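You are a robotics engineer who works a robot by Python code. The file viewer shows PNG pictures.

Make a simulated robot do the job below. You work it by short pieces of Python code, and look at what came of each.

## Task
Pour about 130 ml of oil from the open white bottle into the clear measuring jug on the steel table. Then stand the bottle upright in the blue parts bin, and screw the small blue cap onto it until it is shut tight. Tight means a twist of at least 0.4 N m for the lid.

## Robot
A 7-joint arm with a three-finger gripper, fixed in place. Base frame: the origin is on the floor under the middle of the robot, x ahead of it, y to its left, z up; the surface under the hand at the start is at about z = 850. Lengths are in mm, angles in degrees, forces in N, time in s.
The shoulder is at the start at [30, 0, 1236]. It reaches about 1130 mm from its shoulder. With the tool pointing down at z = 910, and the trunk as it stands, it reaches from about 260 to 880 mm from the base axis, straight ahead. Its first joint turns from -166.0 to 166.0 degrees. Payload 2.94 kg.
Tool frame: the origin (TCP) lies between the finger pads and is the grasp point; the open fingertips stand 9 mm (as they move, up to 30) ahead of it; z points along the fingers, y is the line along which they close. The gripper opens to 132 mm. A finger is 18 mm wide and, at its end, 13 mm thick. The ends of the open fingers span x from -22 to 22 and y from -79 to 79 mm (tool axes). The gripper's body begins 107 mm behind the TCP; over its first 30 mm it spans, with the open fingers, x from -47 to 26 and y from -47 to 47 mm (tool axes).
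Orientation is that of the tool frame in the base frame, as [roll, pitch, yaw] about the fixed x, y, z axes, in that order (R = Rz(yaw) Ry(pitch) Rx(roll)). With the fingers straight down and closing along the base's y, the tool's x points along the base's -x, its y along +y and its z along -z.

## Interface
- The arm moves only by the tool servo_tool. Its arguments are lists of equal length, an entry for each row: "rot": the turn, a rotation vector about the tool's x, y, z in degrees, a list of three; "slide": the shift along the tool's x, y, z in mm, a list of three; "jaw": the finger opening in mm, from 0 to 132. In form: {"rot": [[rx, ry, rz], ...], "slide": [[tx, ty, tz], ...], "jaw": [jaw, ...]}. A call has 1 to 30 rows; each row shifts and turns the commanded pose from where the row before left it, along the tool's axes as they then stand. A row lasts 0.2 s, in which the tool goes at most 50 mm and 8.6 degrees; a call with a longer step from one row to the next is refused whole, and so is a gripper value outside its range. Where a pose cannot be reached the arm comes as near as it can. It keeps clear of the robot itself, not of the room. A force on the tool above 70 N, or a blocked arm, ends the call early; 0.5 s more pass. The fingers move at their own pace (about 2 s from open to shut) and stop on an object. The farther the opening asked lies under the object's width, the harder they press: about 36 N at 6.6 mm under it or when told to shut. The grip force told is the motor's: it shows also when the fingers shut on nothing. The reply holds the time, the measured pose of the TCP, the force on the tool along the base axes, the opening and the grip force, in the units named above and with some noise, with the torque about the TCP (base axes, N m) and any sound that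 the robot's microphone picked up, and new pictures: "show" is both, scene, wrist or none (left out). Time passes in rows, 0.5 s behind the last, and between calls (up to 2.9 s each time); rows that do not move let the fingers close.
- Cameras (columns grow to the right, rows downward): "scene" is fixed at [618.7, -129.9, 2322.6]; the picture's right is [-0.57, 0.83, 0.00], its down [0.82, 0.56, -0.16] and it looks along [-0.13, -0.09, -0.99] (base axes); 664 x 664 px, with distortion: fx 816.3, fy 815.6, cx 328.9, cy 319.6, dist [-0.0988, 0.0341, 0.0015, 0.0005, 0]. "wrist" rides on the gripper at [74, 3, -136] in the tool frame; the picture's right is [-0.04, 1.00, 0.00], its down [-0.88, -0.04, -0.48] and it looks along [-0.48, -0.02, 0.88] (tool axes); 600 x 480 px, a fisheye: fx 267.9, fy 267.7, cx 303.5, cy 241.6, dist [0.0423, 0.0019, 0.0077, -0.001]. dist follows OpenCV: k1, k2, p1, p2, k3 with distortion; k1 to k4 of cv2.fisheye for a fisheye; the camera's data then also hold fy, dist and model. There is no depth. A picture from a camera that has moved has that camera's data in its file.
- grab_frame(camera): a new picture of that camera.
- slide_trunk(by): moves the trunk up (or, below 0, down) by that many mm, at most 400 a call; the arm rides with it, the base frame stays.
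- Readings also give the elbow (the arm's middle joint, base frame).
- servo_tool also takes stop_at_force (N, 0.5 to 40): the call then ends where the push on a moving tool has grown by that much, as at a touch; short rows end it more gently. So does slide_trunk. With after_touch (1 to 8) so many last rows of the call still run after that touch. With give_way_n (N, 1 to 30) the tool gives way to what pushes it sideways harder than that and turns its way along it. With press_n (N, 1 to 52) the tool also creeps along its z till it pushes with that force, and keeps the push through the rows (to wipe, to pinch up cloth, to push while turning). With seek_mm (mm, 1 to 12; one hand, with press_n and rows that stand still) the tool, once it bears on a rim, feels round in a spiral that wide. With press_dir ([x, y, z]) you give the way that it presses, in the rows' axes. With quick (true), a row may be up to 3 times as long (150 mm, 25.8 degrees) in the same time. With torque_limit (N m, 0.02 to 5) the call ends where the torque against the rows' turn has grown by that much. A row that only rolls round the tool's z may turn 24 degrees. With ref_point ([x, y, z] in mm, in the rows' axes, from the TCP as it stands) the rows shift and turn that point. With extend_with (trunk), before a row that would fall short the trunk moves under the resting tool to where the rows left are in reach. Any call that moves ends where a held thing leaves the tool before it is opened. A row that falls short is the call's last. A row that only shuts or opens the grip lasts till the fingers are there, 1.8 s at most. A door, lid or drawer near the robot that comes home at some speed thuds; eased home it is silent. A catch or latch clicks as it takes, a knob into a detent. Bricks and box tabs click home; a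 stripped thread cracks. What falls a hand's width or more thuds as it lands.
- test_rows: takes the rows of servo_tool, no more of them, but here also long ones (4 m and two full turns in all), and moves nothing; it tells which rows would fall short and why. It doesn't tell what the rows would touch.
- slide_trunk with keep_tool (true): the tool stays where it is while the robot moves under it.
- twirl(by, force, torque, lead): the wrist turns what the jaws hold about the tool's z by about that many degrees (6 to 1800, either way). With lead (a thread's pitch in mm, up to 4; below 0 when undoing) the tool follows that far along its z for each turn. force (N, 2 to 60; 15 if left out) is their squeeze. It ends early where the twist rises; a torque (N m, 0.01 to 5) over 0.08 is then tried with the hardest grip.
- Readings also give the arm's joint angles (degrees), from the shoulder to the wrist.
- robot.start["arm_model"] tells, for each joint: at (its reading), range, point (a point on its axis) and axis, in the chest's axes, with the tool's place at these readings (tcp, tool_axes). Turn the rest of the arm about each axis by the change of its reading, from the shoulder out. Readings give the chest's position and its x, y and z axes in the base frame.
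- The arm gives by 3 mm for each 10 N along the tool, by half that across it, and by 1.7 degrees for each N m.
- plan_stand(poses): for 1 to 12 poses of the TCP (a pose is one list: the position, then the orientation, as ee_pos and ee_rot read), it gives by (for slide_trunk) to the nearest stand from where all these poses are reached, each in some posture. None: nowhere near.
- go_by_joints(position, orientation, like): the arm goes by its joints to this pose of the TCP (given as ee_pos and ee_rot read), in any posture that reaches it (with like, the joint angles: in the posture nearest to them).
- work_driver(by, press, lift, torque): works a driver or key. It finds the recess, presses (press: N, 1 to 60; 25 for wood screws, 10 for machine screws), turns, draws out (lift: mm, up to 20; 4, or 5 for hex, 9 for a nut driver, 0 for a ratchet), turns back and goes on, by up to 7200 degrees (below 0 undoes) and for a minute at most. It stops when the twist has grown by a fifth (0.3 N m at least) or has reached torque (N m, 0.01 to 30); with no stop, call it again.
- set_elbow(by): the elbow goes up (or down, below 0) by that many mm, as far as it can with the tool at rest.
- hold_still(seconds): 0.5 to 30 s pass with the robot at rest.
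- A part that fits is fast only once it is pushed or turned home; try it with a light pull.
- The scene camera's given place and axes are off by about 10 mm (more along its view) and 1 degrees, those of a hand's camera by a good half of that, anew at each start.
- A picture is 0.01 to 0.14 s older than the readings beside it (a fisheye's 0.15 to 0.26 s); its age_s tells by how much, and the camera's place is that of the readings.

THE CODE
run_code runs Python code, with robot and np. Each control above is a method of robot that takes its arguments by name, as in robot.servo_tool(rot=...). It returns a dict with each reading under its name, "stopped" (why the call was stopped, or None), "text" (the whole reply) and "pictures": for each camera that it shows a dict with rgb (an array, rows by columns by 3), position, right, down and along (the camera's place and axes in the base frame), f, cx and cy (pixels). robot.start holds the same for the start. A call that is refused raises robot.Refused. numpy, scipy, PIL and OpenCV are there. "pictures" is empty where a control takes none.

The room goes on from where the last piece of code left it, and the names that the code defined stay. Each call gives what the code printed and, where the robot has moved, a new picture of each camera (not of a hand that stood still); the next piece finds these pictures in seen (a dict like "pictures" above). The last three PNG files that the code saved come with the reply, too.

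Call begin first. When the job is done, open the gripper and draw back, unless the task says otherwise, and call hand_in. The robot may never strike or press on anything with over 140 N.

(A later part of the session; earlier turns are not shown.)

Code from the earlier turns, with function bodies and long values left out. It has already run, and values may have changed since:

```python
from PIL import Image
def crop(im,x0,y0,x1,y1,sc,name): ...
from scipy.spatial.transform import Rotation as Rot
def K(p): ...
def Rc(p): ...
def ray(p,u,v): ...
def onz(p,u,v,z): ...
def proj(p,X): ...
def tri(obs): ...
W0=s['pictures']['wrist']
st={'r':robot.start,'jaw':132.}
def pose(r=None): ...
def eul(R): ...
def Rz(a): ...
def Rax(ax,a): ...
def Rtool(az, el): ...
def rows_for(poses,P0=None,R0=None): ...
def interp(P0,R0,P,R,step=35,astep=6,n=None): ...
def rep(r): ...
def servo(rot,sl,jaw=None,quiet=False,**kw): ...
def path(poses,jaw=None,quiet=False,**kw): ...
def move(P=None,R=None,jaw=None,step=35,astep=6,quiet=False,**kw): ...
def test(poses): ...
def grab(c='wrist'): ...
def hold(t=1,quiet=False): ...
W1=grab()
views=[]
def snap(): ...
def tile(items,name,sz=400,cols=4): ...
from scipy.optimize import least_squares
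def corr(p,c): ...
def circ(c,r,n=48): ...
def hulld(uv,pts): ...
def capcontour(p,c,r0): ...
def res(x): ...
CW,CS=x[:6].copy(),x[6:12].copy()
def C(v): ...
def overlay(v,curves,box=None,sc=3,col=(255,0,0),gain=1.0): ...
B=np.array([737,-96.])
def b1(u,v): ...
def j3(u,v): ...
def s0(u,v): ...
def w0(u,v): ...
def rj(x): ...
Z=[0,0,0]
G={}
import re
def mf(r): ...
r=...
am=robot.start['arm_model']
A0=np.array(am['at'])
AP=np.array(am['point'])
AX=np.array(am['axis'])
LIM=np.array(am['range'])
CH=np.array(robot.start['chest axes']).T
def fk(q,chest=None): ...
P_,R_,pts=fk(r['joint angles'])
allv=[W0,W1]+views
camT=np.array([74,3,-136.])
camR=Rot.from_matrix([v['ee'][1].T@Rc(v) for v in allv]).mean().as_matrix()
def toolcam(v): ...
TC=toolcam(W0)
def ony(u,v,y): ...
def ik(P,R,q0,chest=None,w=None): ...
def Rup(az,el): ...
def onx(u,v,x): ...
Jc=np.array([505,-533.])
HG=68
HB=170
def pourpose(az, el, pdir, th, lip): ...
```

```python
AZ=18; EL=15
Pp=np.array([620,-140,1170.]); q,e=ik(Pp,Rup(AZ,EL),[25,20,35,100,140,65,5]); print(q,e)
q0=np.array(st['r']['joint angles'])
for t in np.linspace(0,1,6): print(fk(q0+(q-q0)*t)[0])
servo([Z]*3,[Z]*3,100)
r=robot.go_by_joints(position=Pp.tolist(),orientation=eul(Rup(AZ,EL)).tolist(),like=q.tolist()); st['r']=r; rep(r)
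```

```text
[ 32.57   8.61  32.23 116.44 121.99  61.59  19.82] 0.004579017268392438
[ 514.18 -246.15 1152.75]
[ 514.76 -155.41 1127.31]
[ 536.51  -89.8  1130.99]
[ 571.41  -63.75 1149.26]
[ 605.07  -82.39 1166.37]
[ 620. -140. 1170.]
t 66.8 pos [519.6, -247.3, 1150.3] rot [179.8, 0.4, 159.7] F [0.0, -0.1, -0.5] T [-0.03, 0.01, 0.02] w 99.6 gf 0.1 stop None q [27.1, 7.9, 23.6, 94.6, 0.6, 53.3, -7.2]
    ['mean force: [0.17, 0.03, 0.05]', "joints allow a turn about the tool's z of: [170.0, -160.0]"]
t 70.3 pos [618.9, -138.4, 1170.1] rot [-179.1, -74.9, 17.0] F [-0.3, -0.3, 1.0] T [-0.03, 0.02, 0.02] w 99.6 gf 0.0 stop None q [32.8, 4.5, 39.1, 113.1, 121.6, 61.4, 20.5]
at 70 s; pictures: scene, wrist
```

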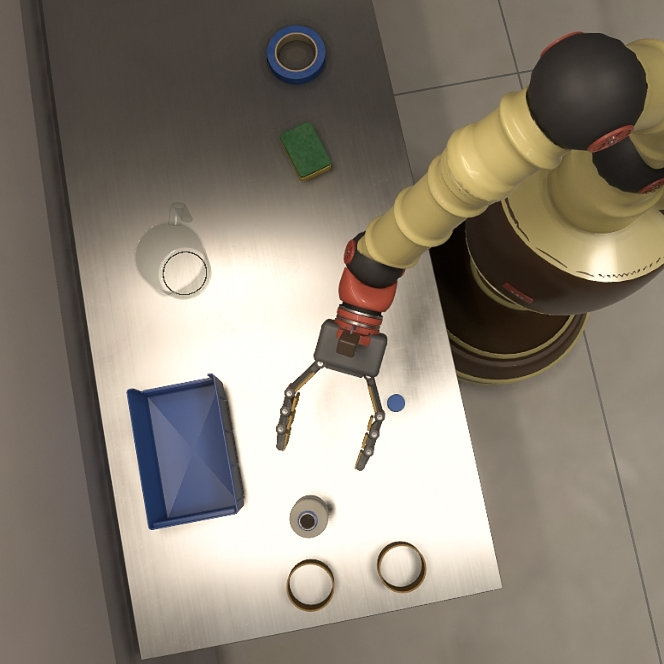

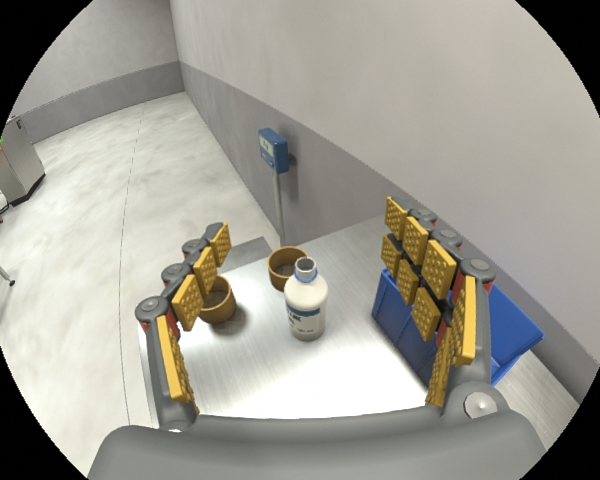

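```python
r=hold(20,quiet=True); print('tare',mf(r))
snap()
RG=Rup(AZ,EL); PG=np.array([737,-96,912.])-5*RG[:,2]
Ppre=PG-80*RG[:,2]
test(interp(*pose(),Ppre,RG,n=3)+[(PG,RG)])
move(Ppre+[0,0,90],RG); snap()
move(Ppre,RG,step=25); v=snap()
prof=[(850,30),(900,32),(962,32),(1003,16),(1020,14)]
cur=[circ([*B,z],r,60) for z,r in prof]
Image.fromarray(overlay(v,cur,(180,60,440,380),3)).save('a.png')
```

```text
tare [ 0.   -0.02  0.01]
every row is in reach
t 92.8 pos [659.8, -122.5, 1023.7] rot [179.2, -75.1, 18.9] F [0.2, -0.2, 0.2] T [0.0, 0.02, -0.02] w 99.6 gf 0.0 stop None q [28.0, 21.8, 46.8, 100.0, 131.1, 67.6, 8.5]
    ["joints allow a turn about the tool's z of: [160.0, -190.0]"]
t 94.7 pos [660.0, -121.8, 934.3] rot [179.6, -75.2, 18.1] F [-0.4, -0.1, -0.3] T [-0.01, -0.02, -0.01] w 99.6 gf 0.0 stop None q [27.6, 33.2, 50.1, 91.3, 133.5, 71.6, 3.8]
    ["joints allow a turn about the tool's z of: [170.0, -190.0]"]
at 95 s; pictures: scene, wrist, a.png
```

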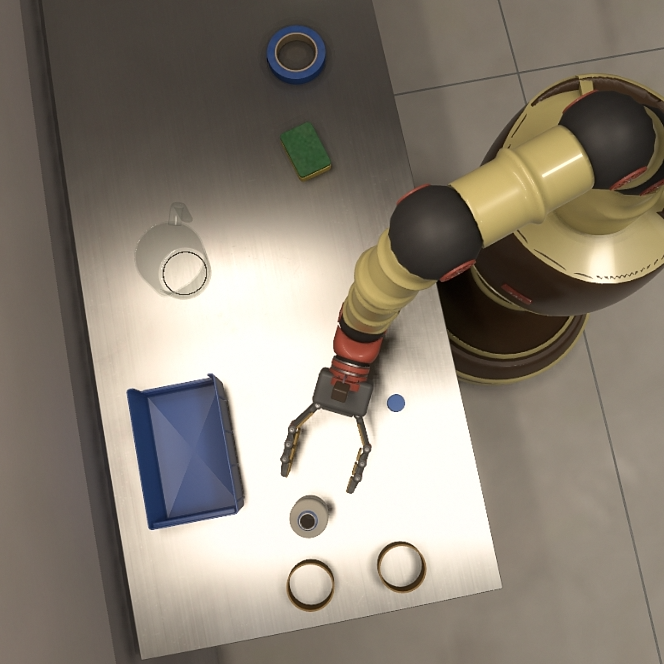

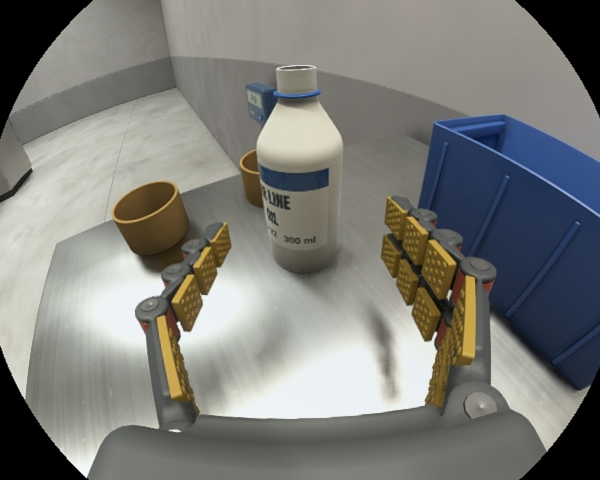

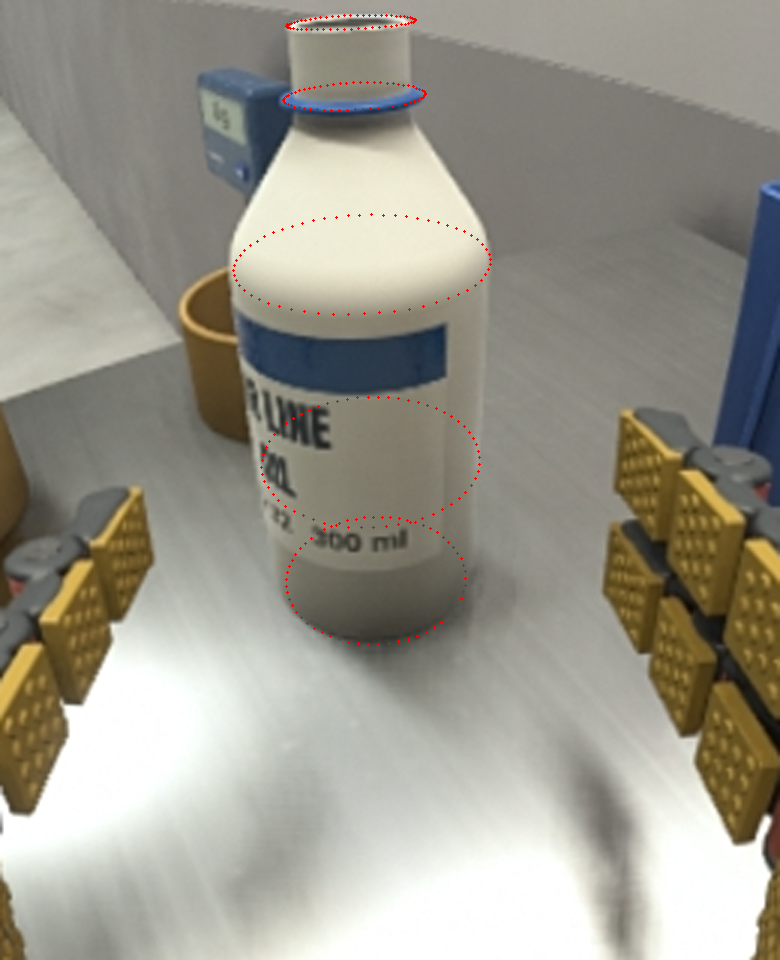

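```python
VB=v
PG=np.array([736.8,-95.4,912.])-5*RG[:,2]
r=move(PG,RG,step=10,stop_at_force=6)
r=hold(0.5)
print(RG.T@(PG-pose()[0]))
v=snap()
Image.fromarray(overlay(v,cur,(160,0,460,400),2)).save('a.png')
```

```text
t 99.2 pos [728.8, -96.4, 911.3] rot [-178.9, -75.0, 17.1] F [-0.8, 0.3, 0.2] T [0.0, 0.03, 0.01] w 99.6 gf 0.1 stop None q [21.5, 39.8, 47.0, 83.1, 138.1, 67.5, 7.1]
    ["joints allow a turn about the tool's z of: [160.0, -190.0]"]
t 99.7 pos [728.7, -96.4, 911.4] rot [-178.9, -75.0, 17.1] F [0.3, 0.0, 0.1] T [0.04, -0.01, 0.01] w 99.6 gf 0.0 stop None q [21.5, 39.8, 47.0, 83.1, 138.1, 67.5, 7.1]
    ['mean force: [0.23, 0.12, -0.01]']
[2.65 1.55 2.58]
at 100 s; pictures: scene, wrist, a.png
```

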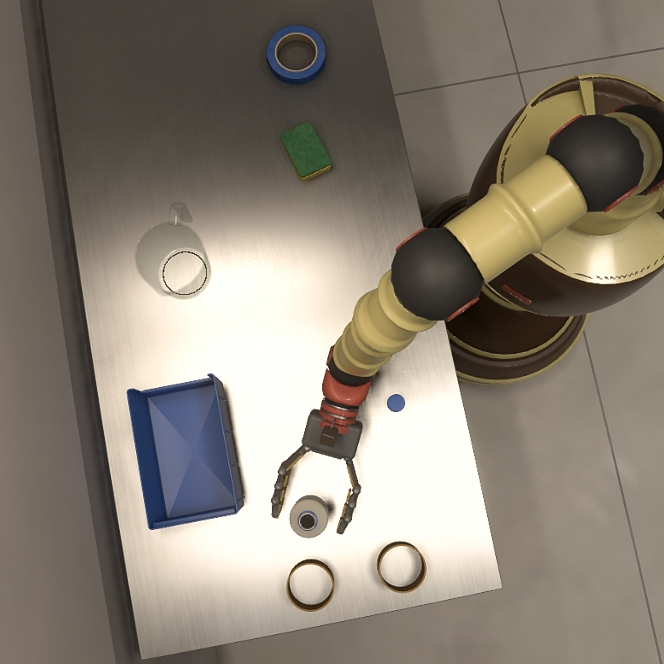

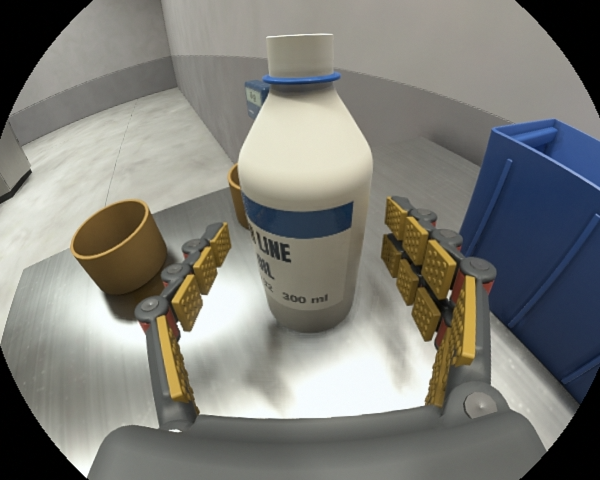

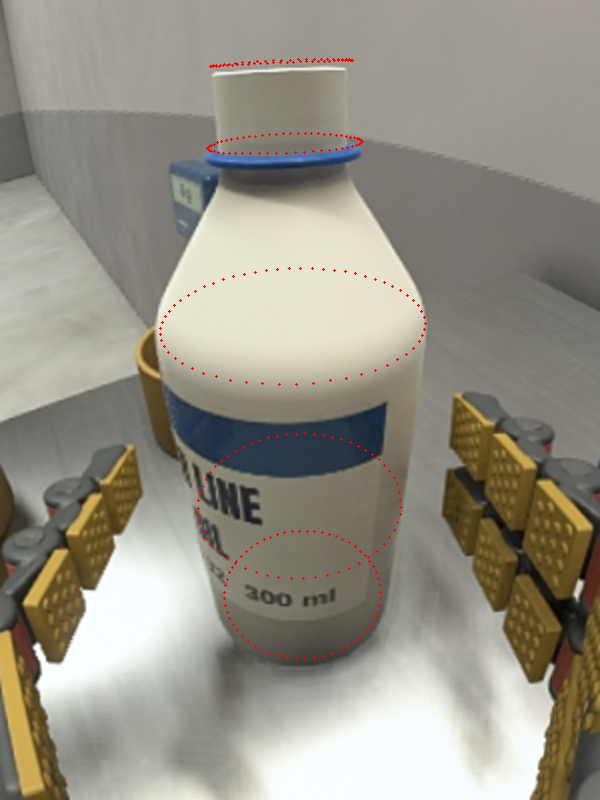

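```python
servo([Z],[[1,1.2,1.5]],80)
r=servo([Z]*8,[Z]*8,[74,70,67,64,62,60,60,60])
r=hold(1)
vg=snap()
```

```text
t 101.1 pos [730.0, -96.9, 911.7] rot [-178.7, -74.9, 16.9] F [-0.7, 0.0, 0.2] T [-0.01, 0.0, -0.02] w 80.3 gf 0.3 stop None q [21.5, 39.8, 46.9, 83.0, 138.0, 67.4, 7.3]
    ["joints allow a turn about the tool's z of: [160.0, -190.0]"]
t 104.1 pos [729.9, -97.3, 912.2] rot [-179.1, -74.8, 17.2] F [0.7, -0.8, -0.1] T [-0.04, -0.07, -0.01] w 61.5 gf 5.8 stop None q [21.5, 39.6, 46.9, 83.2, 138.0, 67.1, 7.2]
    ['mean force: [-0.05, 0.18, 0.08]', "joints allow a turn about the tool's z of: [160.0, -190.0]"]
t 105.1 pos [729.9, -97.3, 912.2] rot [-179.1, -74.8, 17.2] F [1.1, 0.4, 0.2] T [-0.05, -0.01, 0.0] w 61.5 gf 5.1 stop None q [21.5, 39.6, 46.9, 83.2, 138.0, 67.1, 7.2]
    ['mean force: [0.48, -0.34, 0.19]']
at 106 s; pictures: scene, wrist
```

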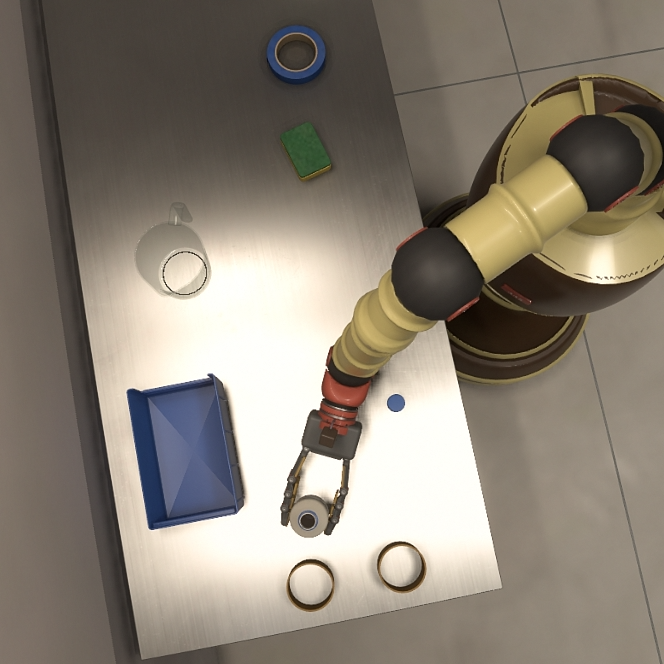

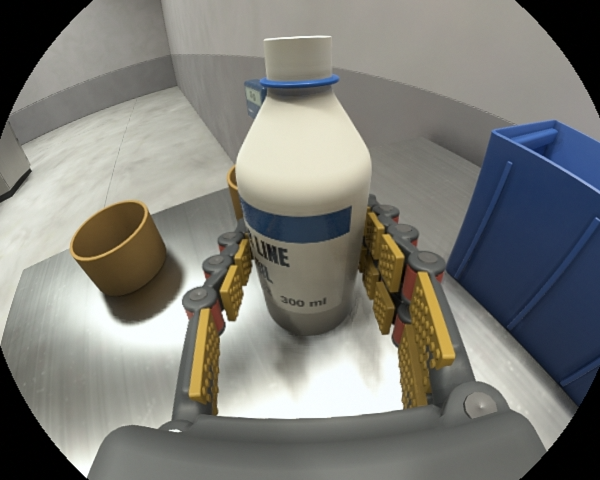

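```python
r=servo([Z]*4,[Z]*4,55.5)
ps=[pose(hold(0.5,quiet=True)) for i in range(4)]
PG0=np.mean([p[0] for p in ps],0); RG0=Rot.from_matrix([p[1] for p in ps]).mean().as_matrix(); print(PG0,eul(RG0))
vg=snap()
move(PG0+[0,0,30],RG0,step=6)
move(PG0+[-20,-10,160],RG0,step=18)
hold(1)
r=hold(30); w0=[mf(r)]
r=hold(30); w0.append(mf(r))
vl=snap()
Image.fromarray(np.hstack([vg['rgb'][:,150:450],vl['rgb'][:,150:450]])).save('a.png')
```

```text
t 107.2 pos [730.2, -97.2, 912.2] rot [-179.0, -74.6, 17.3] F [-0.7, -0.5, 0.6] T [-0.05, 0.01, -0.02] w 61.5 gf 26.7 stop None q [21.4, 39.6, 46.9, 83.1, 138.0, 67.0, 7.3]
    ['mean force: [-0.21, -0.5, -0.01]', "joints allow a turn about the tool's z of: [160.0, -190.0]"]
[730.2 -97.2 912.2] [-179.02  -74.6    17.25]
t 111.1 pos [731.5, -97.2, 944.7] rot [-178.7, -74.5, 16.9] F [-1.0, 0.5, 0.4] T [-0.01, 0.03, 0.05] w 60.8 gf 7.0 stop None q [21.6, 35.5, 46.3, 86.0, 137.4, 65.7, 8.7]
    ["joints allow a turn about the tool's z of: [160.0, -190.0]"]
t 113.2 pos [707.1, -107.8, 1073.0] rot [-179.6, -75.0, 17.6] F [0.6, 0.2, -2.5] T [0.02, 0.03, -0.02] w 60.8 gf 28.7 stop None q [23.8, 18.9, 43.5, 98.2, 132.7, 61.3, 14.7]
    ["joints allow a turn about the tool's z of: [160.0, -200.0]"]
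t 114.2 pos [708.0, -105.5, 1071.0] rot [-179.6, -75.0, 17.6] F [-0.4, 0.8, -2.5] T [0.0, -0.02, -0.01] w 60.8 gf 28.3 stop None q [23.8, 18.9, 43.5, 98.2, 132.7, 61.4, 14.6]
    ['mean force: [0.15, -0.26, -2.14]']
t 144.2 pos [707.9, -105.5, 1071.0] rot [-179.6, -75.0, 17.6] F [0.3, 0.1, -2.6] T [-0.06, -0.01, 0.03] w 60.8 gf 28.1 stop None q [23.8, 18.9, 43.5, 98.2, 132.7, 61.4, 14.6]
    ['mean force: [0.0, 0.02, -2.34]']
t 174.2 pos [707.9, -105.4, 1071.0] rot [-179.6, -75.0, 17.6] F [-0.2, 0.1, -3.6] T [0.03, 0.0, 0.01] w 60.8 gf 28.4 stop None q [23.8, 18.9, 43.5, 98.2, 132.7, 61.4, 14.6]
    ['mean force: [0.0, -0.01, -2.34]']
at 175 s; pictures: scene, wrist, a.png
```

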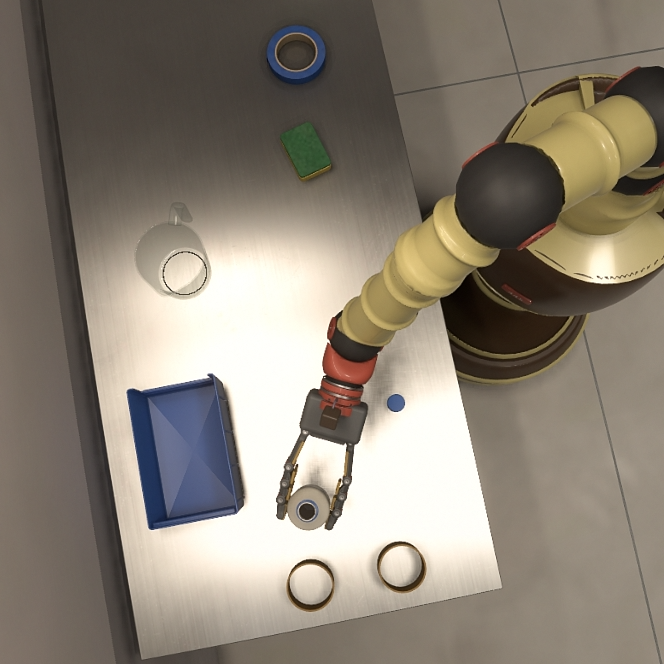

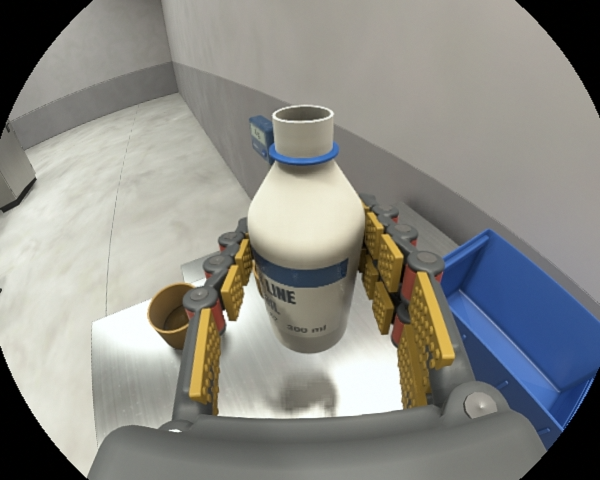

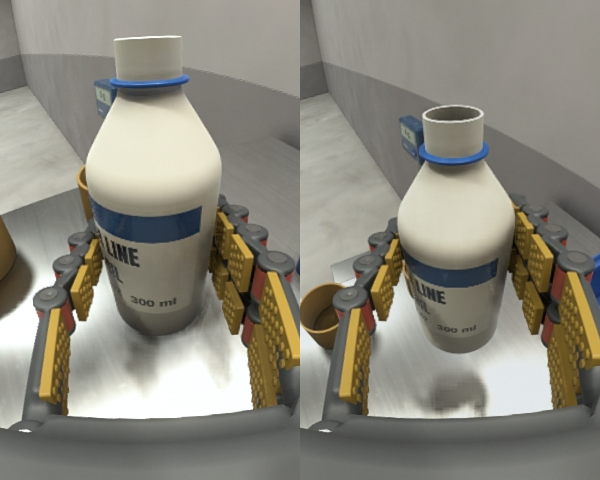

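```python
move(PG0+[0,0,48],RG0,step=15)
r=move(PG0+[0,0,28],RG0,step=2,stop_at_force=3)
r=hold(1)
v=snap()
Image.fromarray(overlay(v,cur,(160,40,460,400),2)).save('a.png')
```

```text
t 176.7 pos [730.9, -97.4, 960.7] rot [-179.8, -74.5, 18.0] F [0.0, 0.7, -2.4] T [0.01, 0.02, 0.0] w 60.8 gf 28.5 stop None q [21.5, 32.9, 46.6, 87.3, 137.0, 64.9, 9.2]
    ["joints allow a turn about the tool's z of: [160.0, -190.0]"]
t 179.5 pos [729.8, -100.5, 944.4] rot [179.7, -74.5, 18.5] F [0.3, -0.5, -0.8] T [-0.12, -0.05, -0.02] w 60.8 gf 28.6 stop stopped in row 11: the force on the tool changed by as much as was asked; the commanded pose now lies on the row's line, as far along as the tool got q [21.9, 35.1, 47.0, 85.7, 137.1, 65.7, 8.3]
    ["joints allow a turn about the tool's z of: [160.0, -190.0]", "stopped in row 11: the force on the tool changed by as much as was asked; the commanded pose now lies on the row's line, as far along as the tool got"]
t 180.5 pos [729.8, -100.1, 944.4] rot [179.8, -74.5, 18.4] F [0.9, -0.7, -1.4] T [-0.09, -0.05, -0.05] w 60.8 gf 28.1 stop None q [21.9, 35.0, 47.0, 85.8, 137.1, 65.7, 8.3]
    ['mean force: [0.12, -0.32, -0.63]']
at 181 s; pictures: scene, wrist, a.png
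```

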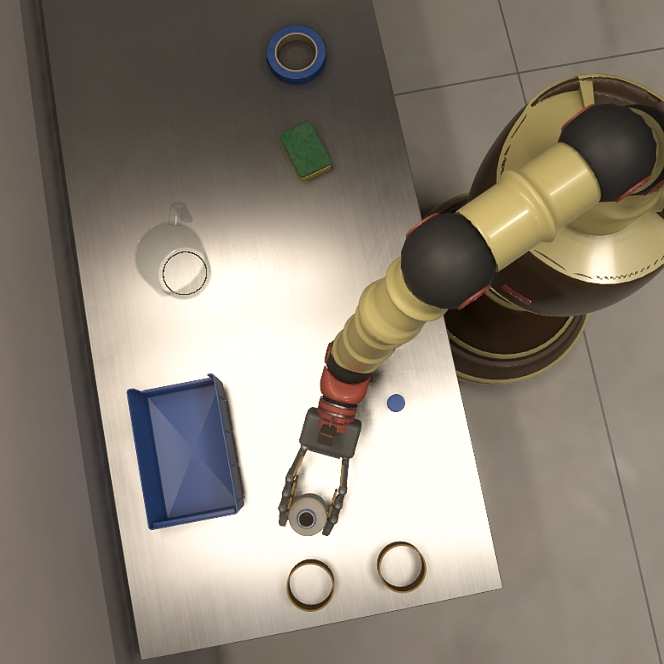

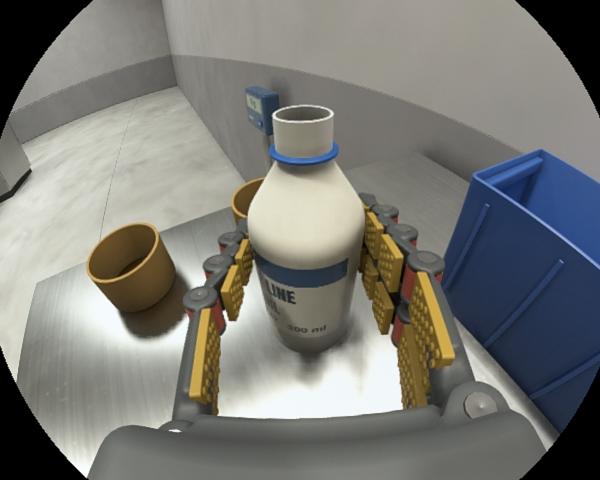

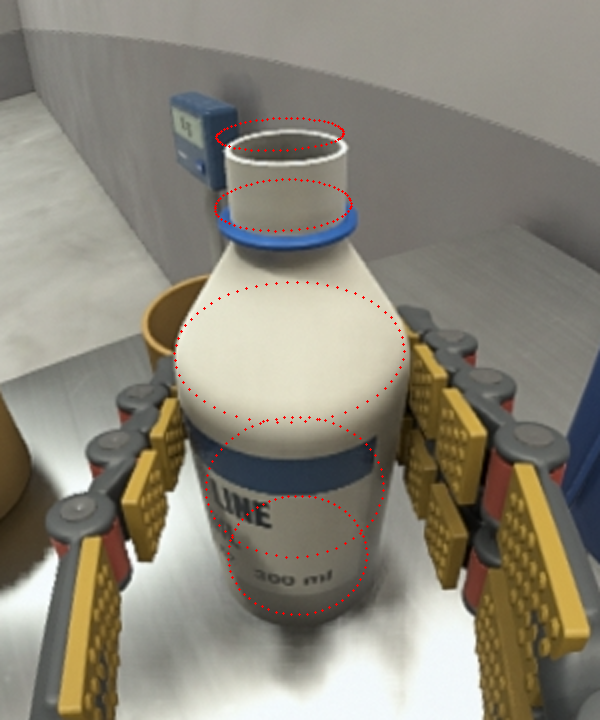

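```python
servo([Z]*5,[Z]*5,84)
v1=snap()
P,R=pose()
move([P[0],P[1],912],RG0,step=8)
v2=snap()
servo([Z]*6,[Z]*6,[70,66,53,53,53,53])
for i in range(3): hold(1)
```

```text
t 182.8 pos [730.3, -100.0, 944.6] rot [-178.2, -74.3, 16.5] F [0.2, -0.2, 0.8] T [0.03, 0.01, 0.0] w 83.5 gf 0.1 stop None q [21.9, 35.1, 46.9, 85.8, 136.8, 65.5, 9.1]
    ['mean force: [-0.14, -0.21, -0.16]', "joints allow a turn about the tool's z of: [160.0, -190.0]"]
t 184.7 pos [730.6, -101.1, 911.9] rot [-179.2, -75.0, 17.5] F [0.6, 0.0, -0.1] T [0.03, 0.02, 0.0] w 83.5 gf 0.1 stop None q [22.0, 39.6, 47.6, 82.3, 137.3, 67.3, 7.5]
    ["joints allow a turn about the tool's z of: [160.0, -190.0]"]
t 187.6 pos [732.5, -101.1, 912.4] rot [-178.8, -74.9, 17.1] F [-0.2, -0.1, 0.5] T [-0.05, -0.04, 0.0] w 61.1 gf 29.3 stop None q [22.0, 39.7, 47.5, 82.2, 137.3, 67.1, 7.6]
    ['mean force: [-0.21, 0.01, 0.34]', "joints allow a turn about the tool's z of: [160.0, -190.0]"]
t 188.6 pos [732.5, -101.1, 912.4] rot [-178.8, -74.9, 17.1] F [0.0, 0.0, 0.6] T [-0.07, 0.01, 0.0] w 61.1 gf 28.9 stop None q [22.0, 39.7, 47.5, 82.2, 137.3, 67.1, 7.6]
    ['mean force: [-0.08, 0.23, 0.2]']
t 189.6 pos [732.5, -101.1, 912.4] rot [-178.9, -74.9, 17.2] F [-0.8, 0.9, 1.0] T [-0.03, -0.02, 0.0] w 61.1 gf 28.8 stop None q [22.0, 39.7, 47.5, 82.2, 137.3, 67.1, 7.6]
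    ['mean force: [-0.87, -0.16, 0.47]']
t 190.6 pos [732.5, -101.1, 912.4] rot [-178.9, -74.9, 17.2] F [-0.1, -0.6, 1.5] T [-0.02, -0.05, 0.0] w 61.1 gf 28.9 stop None q [22.0, 39.7, 47.5, 82.2, 137.3, 67.1, 7.6]
    ['mean force: [-0.36, 0.15, 0.28]']
at 191 s; pictures: scene, wrist
```

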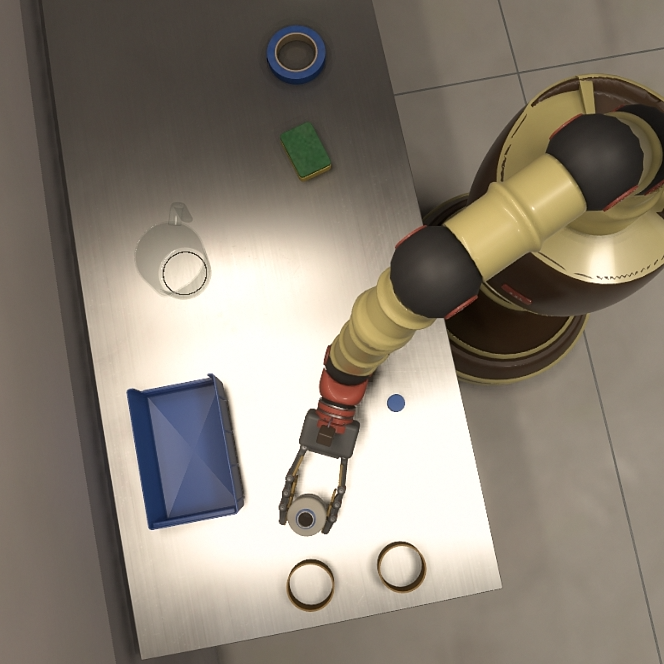

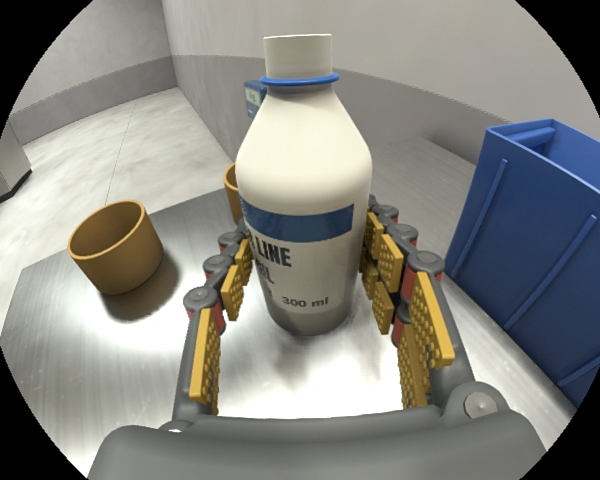

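```python
PG0,RG0=pose(); vg=snap()
move(PG0+[0,0,8],RG0,step=2)
hold(2)
v=snap()
Image.fromarray(np.hstack([vg['rgb'][:,150:450],v['rgb'][:,150:450]])).save('a.png')
```

```text
t 192.2 pos [730.4, -100.0, 919.3] rot [-178.7, -74.8, 17.0] F [-0.5, -0.8, -2.9] T [0.02, -0.01, 0.0] w 61.1 gf 28.5 stop None q [21.9, 38.5, 47.4, 83.1, 137.3, 66.8, 7.9]
    ["joints allow a turn about the tool's z of: [160.0, -190.0]"]
t 194.2 pos [730.1, -100.3, 919.7] rot [-178.7, -74.8, 17.0] F [-0.8, -0.1, -1.8] T [-0.01, 0.05, 0.02] w 61.1 gf 28.2 stop None q [22.0, 38.4, 47.4, 83.1, 137.2, 66.9, 7.9]
    ['mean force: [0.15, -0.02, -2.31]']
at 195 s; pictures: scene, wrist, a.png
```

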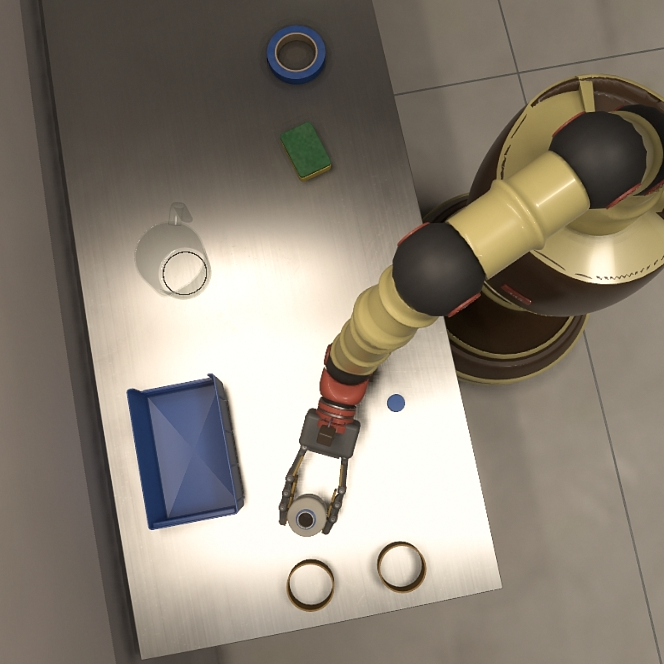

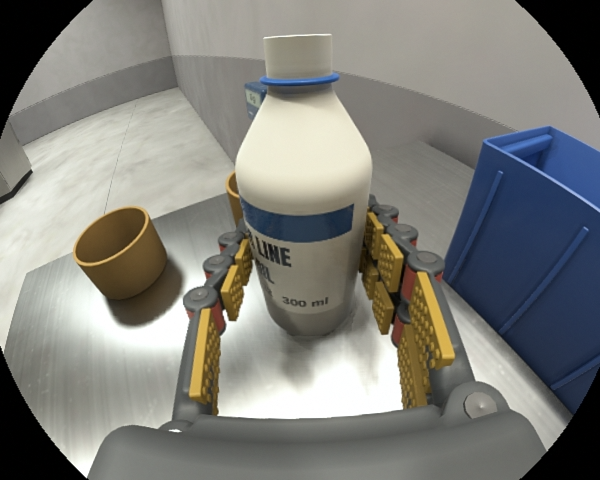

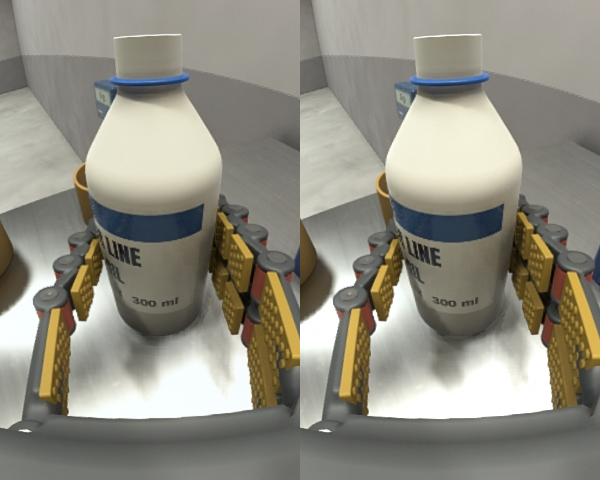

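```python
move(PG0+[-10,-5,190],RG0,step=15)
vh=snap()
ut=RG0.T@np.array([0,0,1.]); print('ut',ut)
def circ3(c,ax,r,n=48):
    ax=ax/np.linalg.norm(ax); a=np.cross(ax,[0.3,0.5,0.81]); a/=np.linalg.norm(a); b=np.cross(ax,a); t=np.arange(n)*2*np.pi/n
    return c+r*(np.outer(np.cos(t),a)+np.outer(np.sin(t),b))
def rawtool(v):
    q=dict(v); q['position']=camT.copy(); q['right'],q['down'],q['along']=camR.T; return q
Bt=RG0.T@(np.array([737,-99,850.])-PG0); print(Bt)
prof=[(0,30),(5,31.8),(112,31.8),(151,15.6),(169,13.5)]
Image.fromarray(overlay(rawtool(vh),[circ3(Bt+ut*h,ut,r,80) for h,r in prof],(210,10,400,350),4)).save('a.png')
# volume model
def rin(h): return np.interp(h,[1.5,4,112,118,146,169],[28,30.8,30.8,28.5,12.3,12.3])
hh=np.arange(1.75,169,.5)
def Vret(th,head=0):
    t=np.radians(th); r=rin(hh); zl=169*np.cos(t)-12.3*np.sin(t)+head
    s=np.clip((hh*np.cos(t)-zl)/np.sin(t)/r,-1,1)
    return (r**2*(np.arccos(s)-s*np.sqrt(1-s*s))).sum()*.5/1000
print([(t,round(Vret(t))) for t in [1,50,60,65,70,72,74,76,78,80,82,84,86,88,90,92,94,96]])
```

```text
t 197.9 pos [722.5, -104.2, 1102.5] rot [-179.9, -75.2, 18.2] F [-0.4, -1.1, -2.1] T [0.0, -0.03, 0.02] w 61.1 gf 28.7 stop None q [22.8, 16.5, 42.2, 97.9, 131.9, 58.6, 17.7]
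    ["joints allow a turn about the tool's z of: [150.0, -210.0]"]
ut [ 0.97 -0.01 -0.26]
[-58.96  -0.27  21.01]
[(1, 395), (50, 387), (60, 374), (65, 360), (70, 337), (72, 325), (74, 308), (76, 287), (78, 262), (80, 235), (82, 206), (84, 177), (86, 148), (88, 120), (90, 93), (92, 68), (94, 45), (96, 26)]
at 198 s; pictures: scene, wrist, a.png
```

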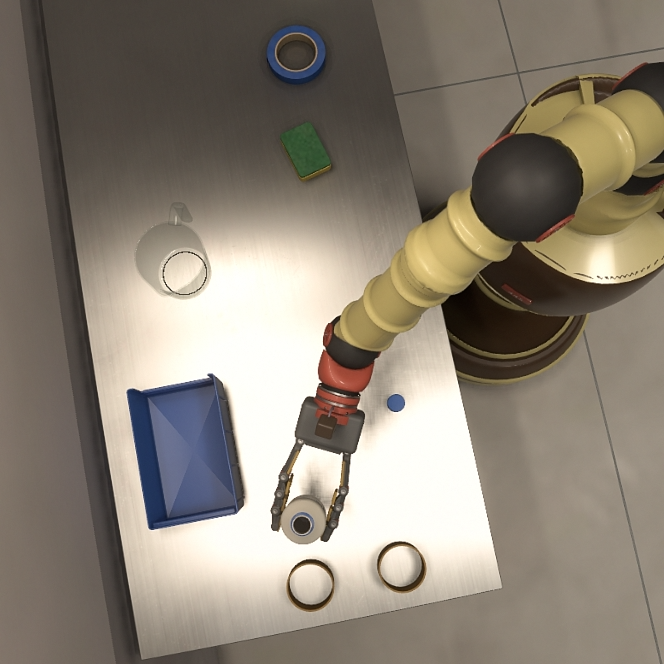

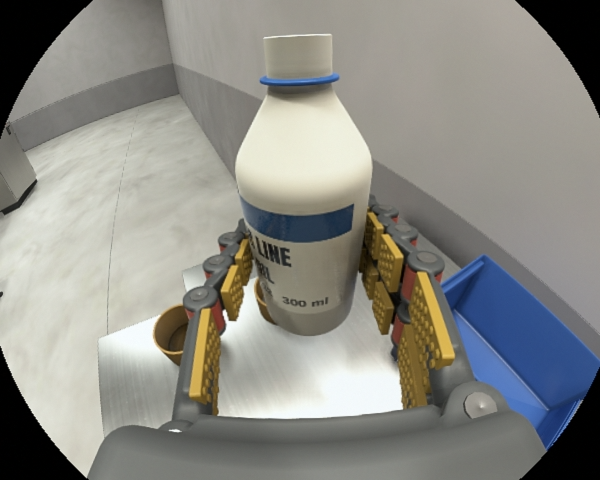

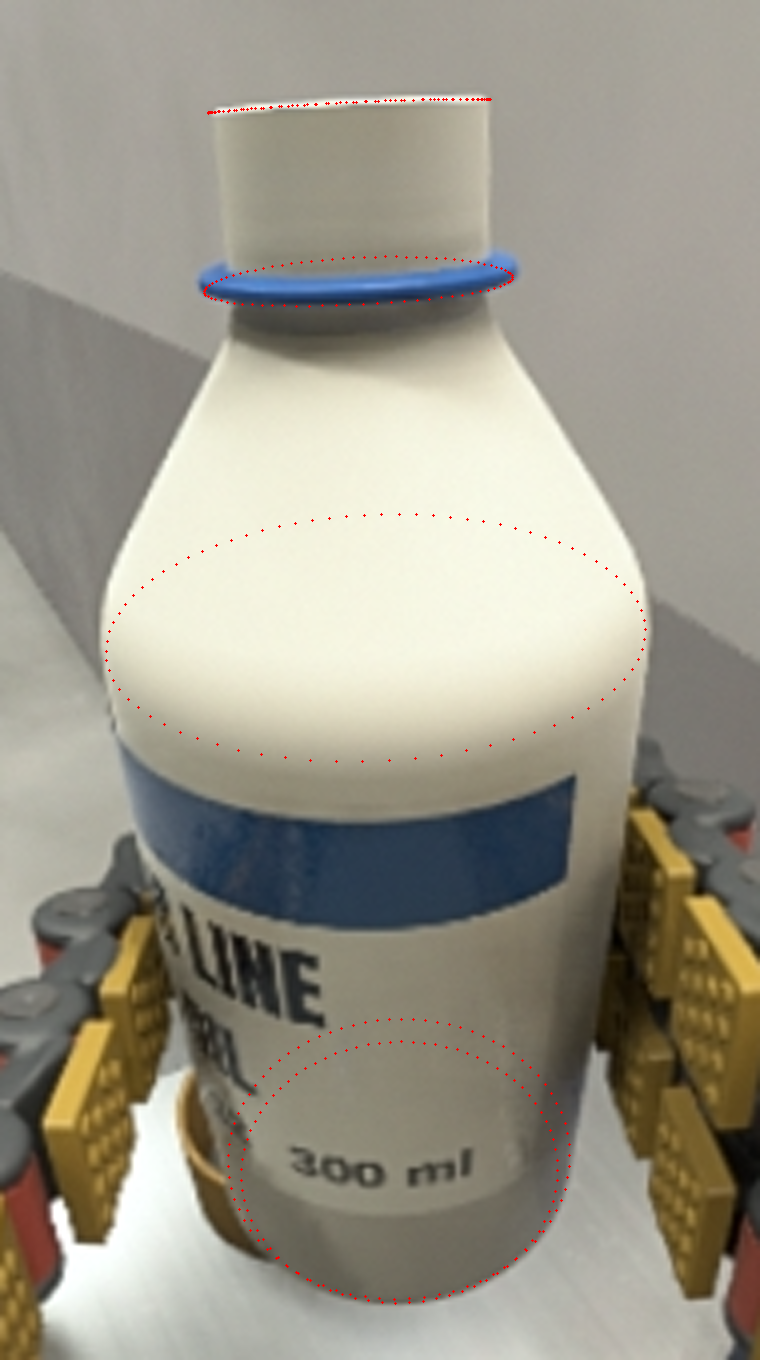

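```python
dt=np.array([0,1.,0]); dt-=ut*(dt@ut); dt/=np.linalg.norm(dt)
Ft=np.c_[dt,np.cross(ut,dt),ut]   # bottle frame in the tool
LIPt=Bt+ut*169+dt*13
def ppose(th,lip,pdir=-115):
    Rb=Rz(pdir)@Rax([0,1,0],th); R=Rb@Ft.T; return np.array(lip)-R@LIPt,R
def tilt(R=None):
    R=pose()[1] if R is None else R
    return np.degrees(np.arccos((R@ut)[2]))
body=np.vstack([circ3(Bt+ut*h,ut,np.interp(h,[0,115,147,150,153,154,169],[32,32,14,16,16,14,14]),24) for h in np.arange(0,170,4)])
g=np.mgrid
fing=np.array([(x,y,z) for x in (-23,-10,0,10,23) for y in (-56,-45,45,56) for z in np.arange(-110,31,10)],float)
gb=np.array([(x,y,z) for x in np.linspace(-50,50,6) for y in (-50,0,50) for z in np.arange(-280,-100,15)],float)
cam=np.array([(x,y,z) for x in (50,75,100) for y in (-22,22) for z in (-165,-140,-115)],float)
hand=np.vstack([fing,gb,cam])
a=np.radians(np.arange(0,360,3)); rr=58.5+12*np.exp(-((np.degrees(a)-45+180)%360-180)**2/2/15**2)
jug=np.vstack([np.c_[Jc[0]+(rr-k*.07)*np.cos(a),Jc[1]+(rr-k*.07)*np.sin(a),np.full(len(a),998-k)] for k in range(0,100,5)])
binp=np.array([[628.7,-359.4],[729.8,-462.2],[896,-301],[792.4,-197]]); 
binw=np.vstack([np.c_[np.linspace(binp[i],binp[(i+1)%4],40),np.full(40,z)] for i in range(4) for z in (978,950,920)])
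from scipy.spatial import cKDTree
TJ=cKDTree(jug); TB=cKDTree(binw)
def clear(P,R):
    b=body@R.T+P; h=hand@R.T+P
    return np.array([TJ.query(b)[0].min(),TJ.query(h)[0].min(),TB.query(np.vstack([b,h]))[0].min()]).round(0)
dp=np.array([np.cos(np.radians(-115)),np.sin(np.radians(-115)),0])
def lipat(th):
    back=np.interp(th,[0,30,50,70,100],[110,50,18,12,14]); z=np.interp(th,[0,30,50,60,70,80,90,100],[1190,1130,1085,1068,1054,1042,1032,1026])
    return np.r_[Jc,z]-dp*back
for th in [0,10,20,30,40,50,60,70,75,80,85,90,95,100]:
    P,R=ppose(th,lipat(th)); print(th,lipat(th).round(0),P.round(0),clear(P,R))
test([ppose(th,lipat(th)) for th in [0,20,40,60,80,100]])
```

```text
0 [ 551. -433. 1190.] [ 552. -420. 1083.] [34. 55. 76.]
10 [ 543. -451. 1170.] [ 552. -421. 1067.] [35. 30. 64.]
20 [ 535. -470. 1150.] [ 550. -424. 1054.] [37. 12. 56.]
30 [ 526. -488. 1130.] [ 549. -428. 1044.] [34.  8. 53.]
40 [ 519. -502. 1108.] [ 548. -429. 1034.] [27.  3. 49.]
50 [ 513. -517. 1085.] [ 546. -433. 1026.] [18.  2. 49.]
60 [ 511. -519. 1068.] [ 549. -428. 1025.] [17.  3. 45.]
70 [ 510. -522. 1054.] [ 550. -425. 1029.] [16. 13. 44.]
75 [ 510. -522. 1048.] [ 551. -424. 1032.] [16. 19. 43.]
80 [ 510. -522. 1042.] [ 551. -422. 1036.] [16. 24. 44.]
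85 [ 510. -521. 1037.] [ 551. -422. 1040.] [16. 29. 48.]
90 [ 511. -521. 1032.] [ 551. -422. 1044.] [16. 32. 53.]
95 [ 511. -521. 1029.] [ 551. -423. 1051.] [18. 36. 62.]
100 [ 511. -520. 1026.] [ 550. -425. 1057.] [20. 35. 64.]
every row is in reach
at 198 s; pictures: scene, wrist
```

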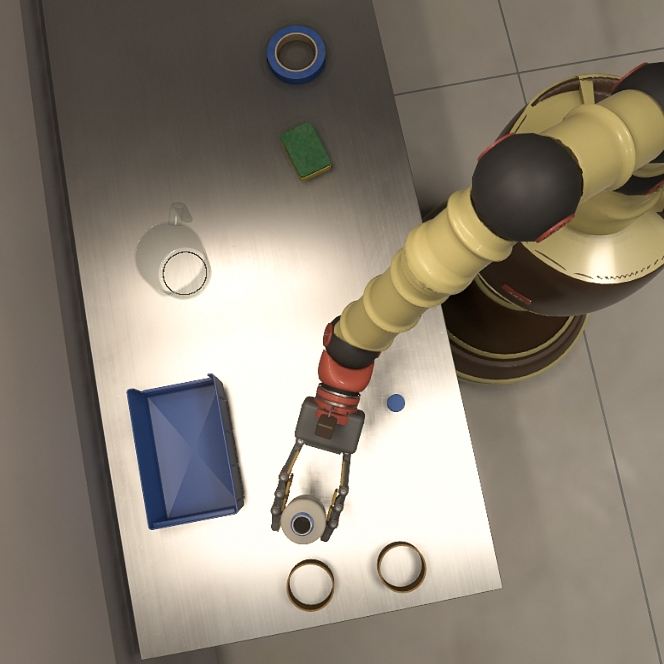

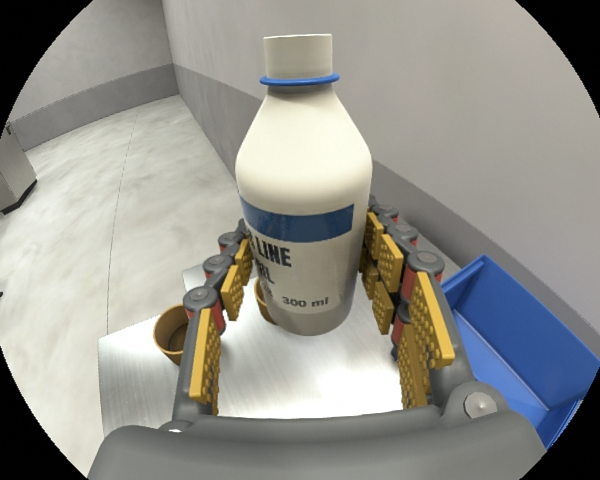

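```python
def lipat(th):
    back=np.interp(th,[0,30,50,70,100],[110,50,20,12,14]); z=np.interp(th,[0,30,50,60,70,80,90,100],[1208,1165,1118,1092,1064,1043,1032,1026])
    return np.r_[Jc,z]-dp*back
for th in range(0,81,10): print(th,clear(*ppose(th,lipat(th))))
P,R=ppose(0,lipat(0))
move([600,-250,1102],Rz(-20)@RG0,step=20,astep=3)
move(P,R,step=20,astep=3)
hold(1,quiet=True); r=hold(30); w0.append(mf(r)); J0=snap()
path([ppose(th,lipat(th)) for th in np.arange(2.5,45.1,2.5)])
print(tilt()); v=snap()
cur=[circ([*Jc,850],45,60),circ([*Jc,997],58,80)]
Image.fromarray(overlay(v,cur,None,2,gain=1.2)).save('a.png')
```

```text
0 [48. 73. 88.]
10 [43. 53. 79.]
20 [47. 39. 75.]
30 [51. 30. 75.]
40 [50. 25. 69.]
50 [44. 18. 66.]
60 [38. 12. 56.]
70 [25. 12. 48.]
80 [17. 24. 44.]
t 200.8 pos [601.5, -252.6, 1103.2] rot [-177.4, -74.8, -4.1] F [-0.5, -0.1, -1.6] T [-0.01, 0.03, -0.02] w 61.1 gf 28.8 stop None q [38.2, 7.3, 47.0, 109.0, 139.3, 61.9, 11.8]
    ["joints allow a turn about the tool's z of: [160.0, -190.0]"]
t 203.2 pos [549.1, -419.5, 1099.5] rot [-179.7, -74.8, -25.5] F [-0.3, 0.6, -2.5] T [0.02, 0.03, -0.01] w 61.1 gf 28.6 stop None q [47.6, 9.2, 47.4, 104.8, 154.3, 57.9, 8.3]
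    ["joints allow a turn about the tool's z of: [160.0, -180.0]"]
t 234.2 pos [549.0, -419.5, 1099.4] rot [-179.6, -74.8, -25.6] F [0.7, 0.1, -2.3] T [0.0, 0.01, -0.01] w 61.1 gf 29.2 stop None q [47.6, 9.2, 47.4, 104.8, 154.3, 57.9, 8.3]
    ['mean force: [-0.03, 0.04, -2.35]']
t 239.2 pos [547.9, -429.8, 1064.3] rot [-104.0, -43.0, -94.4] F [0.5, 0.6, -2.1] T [-0.01, 0.01, 0.03] w 61.1 gf 28.7 stop None q [54.5, 21.1, 44.5, 100.0, 137.0, 69.1, 56.0]
    ["joints allow a turn about the tool's z of: [120.0, -240.0]"]
44.9208994480562
at 240 s; pictures: scene, wrist, a.png
```

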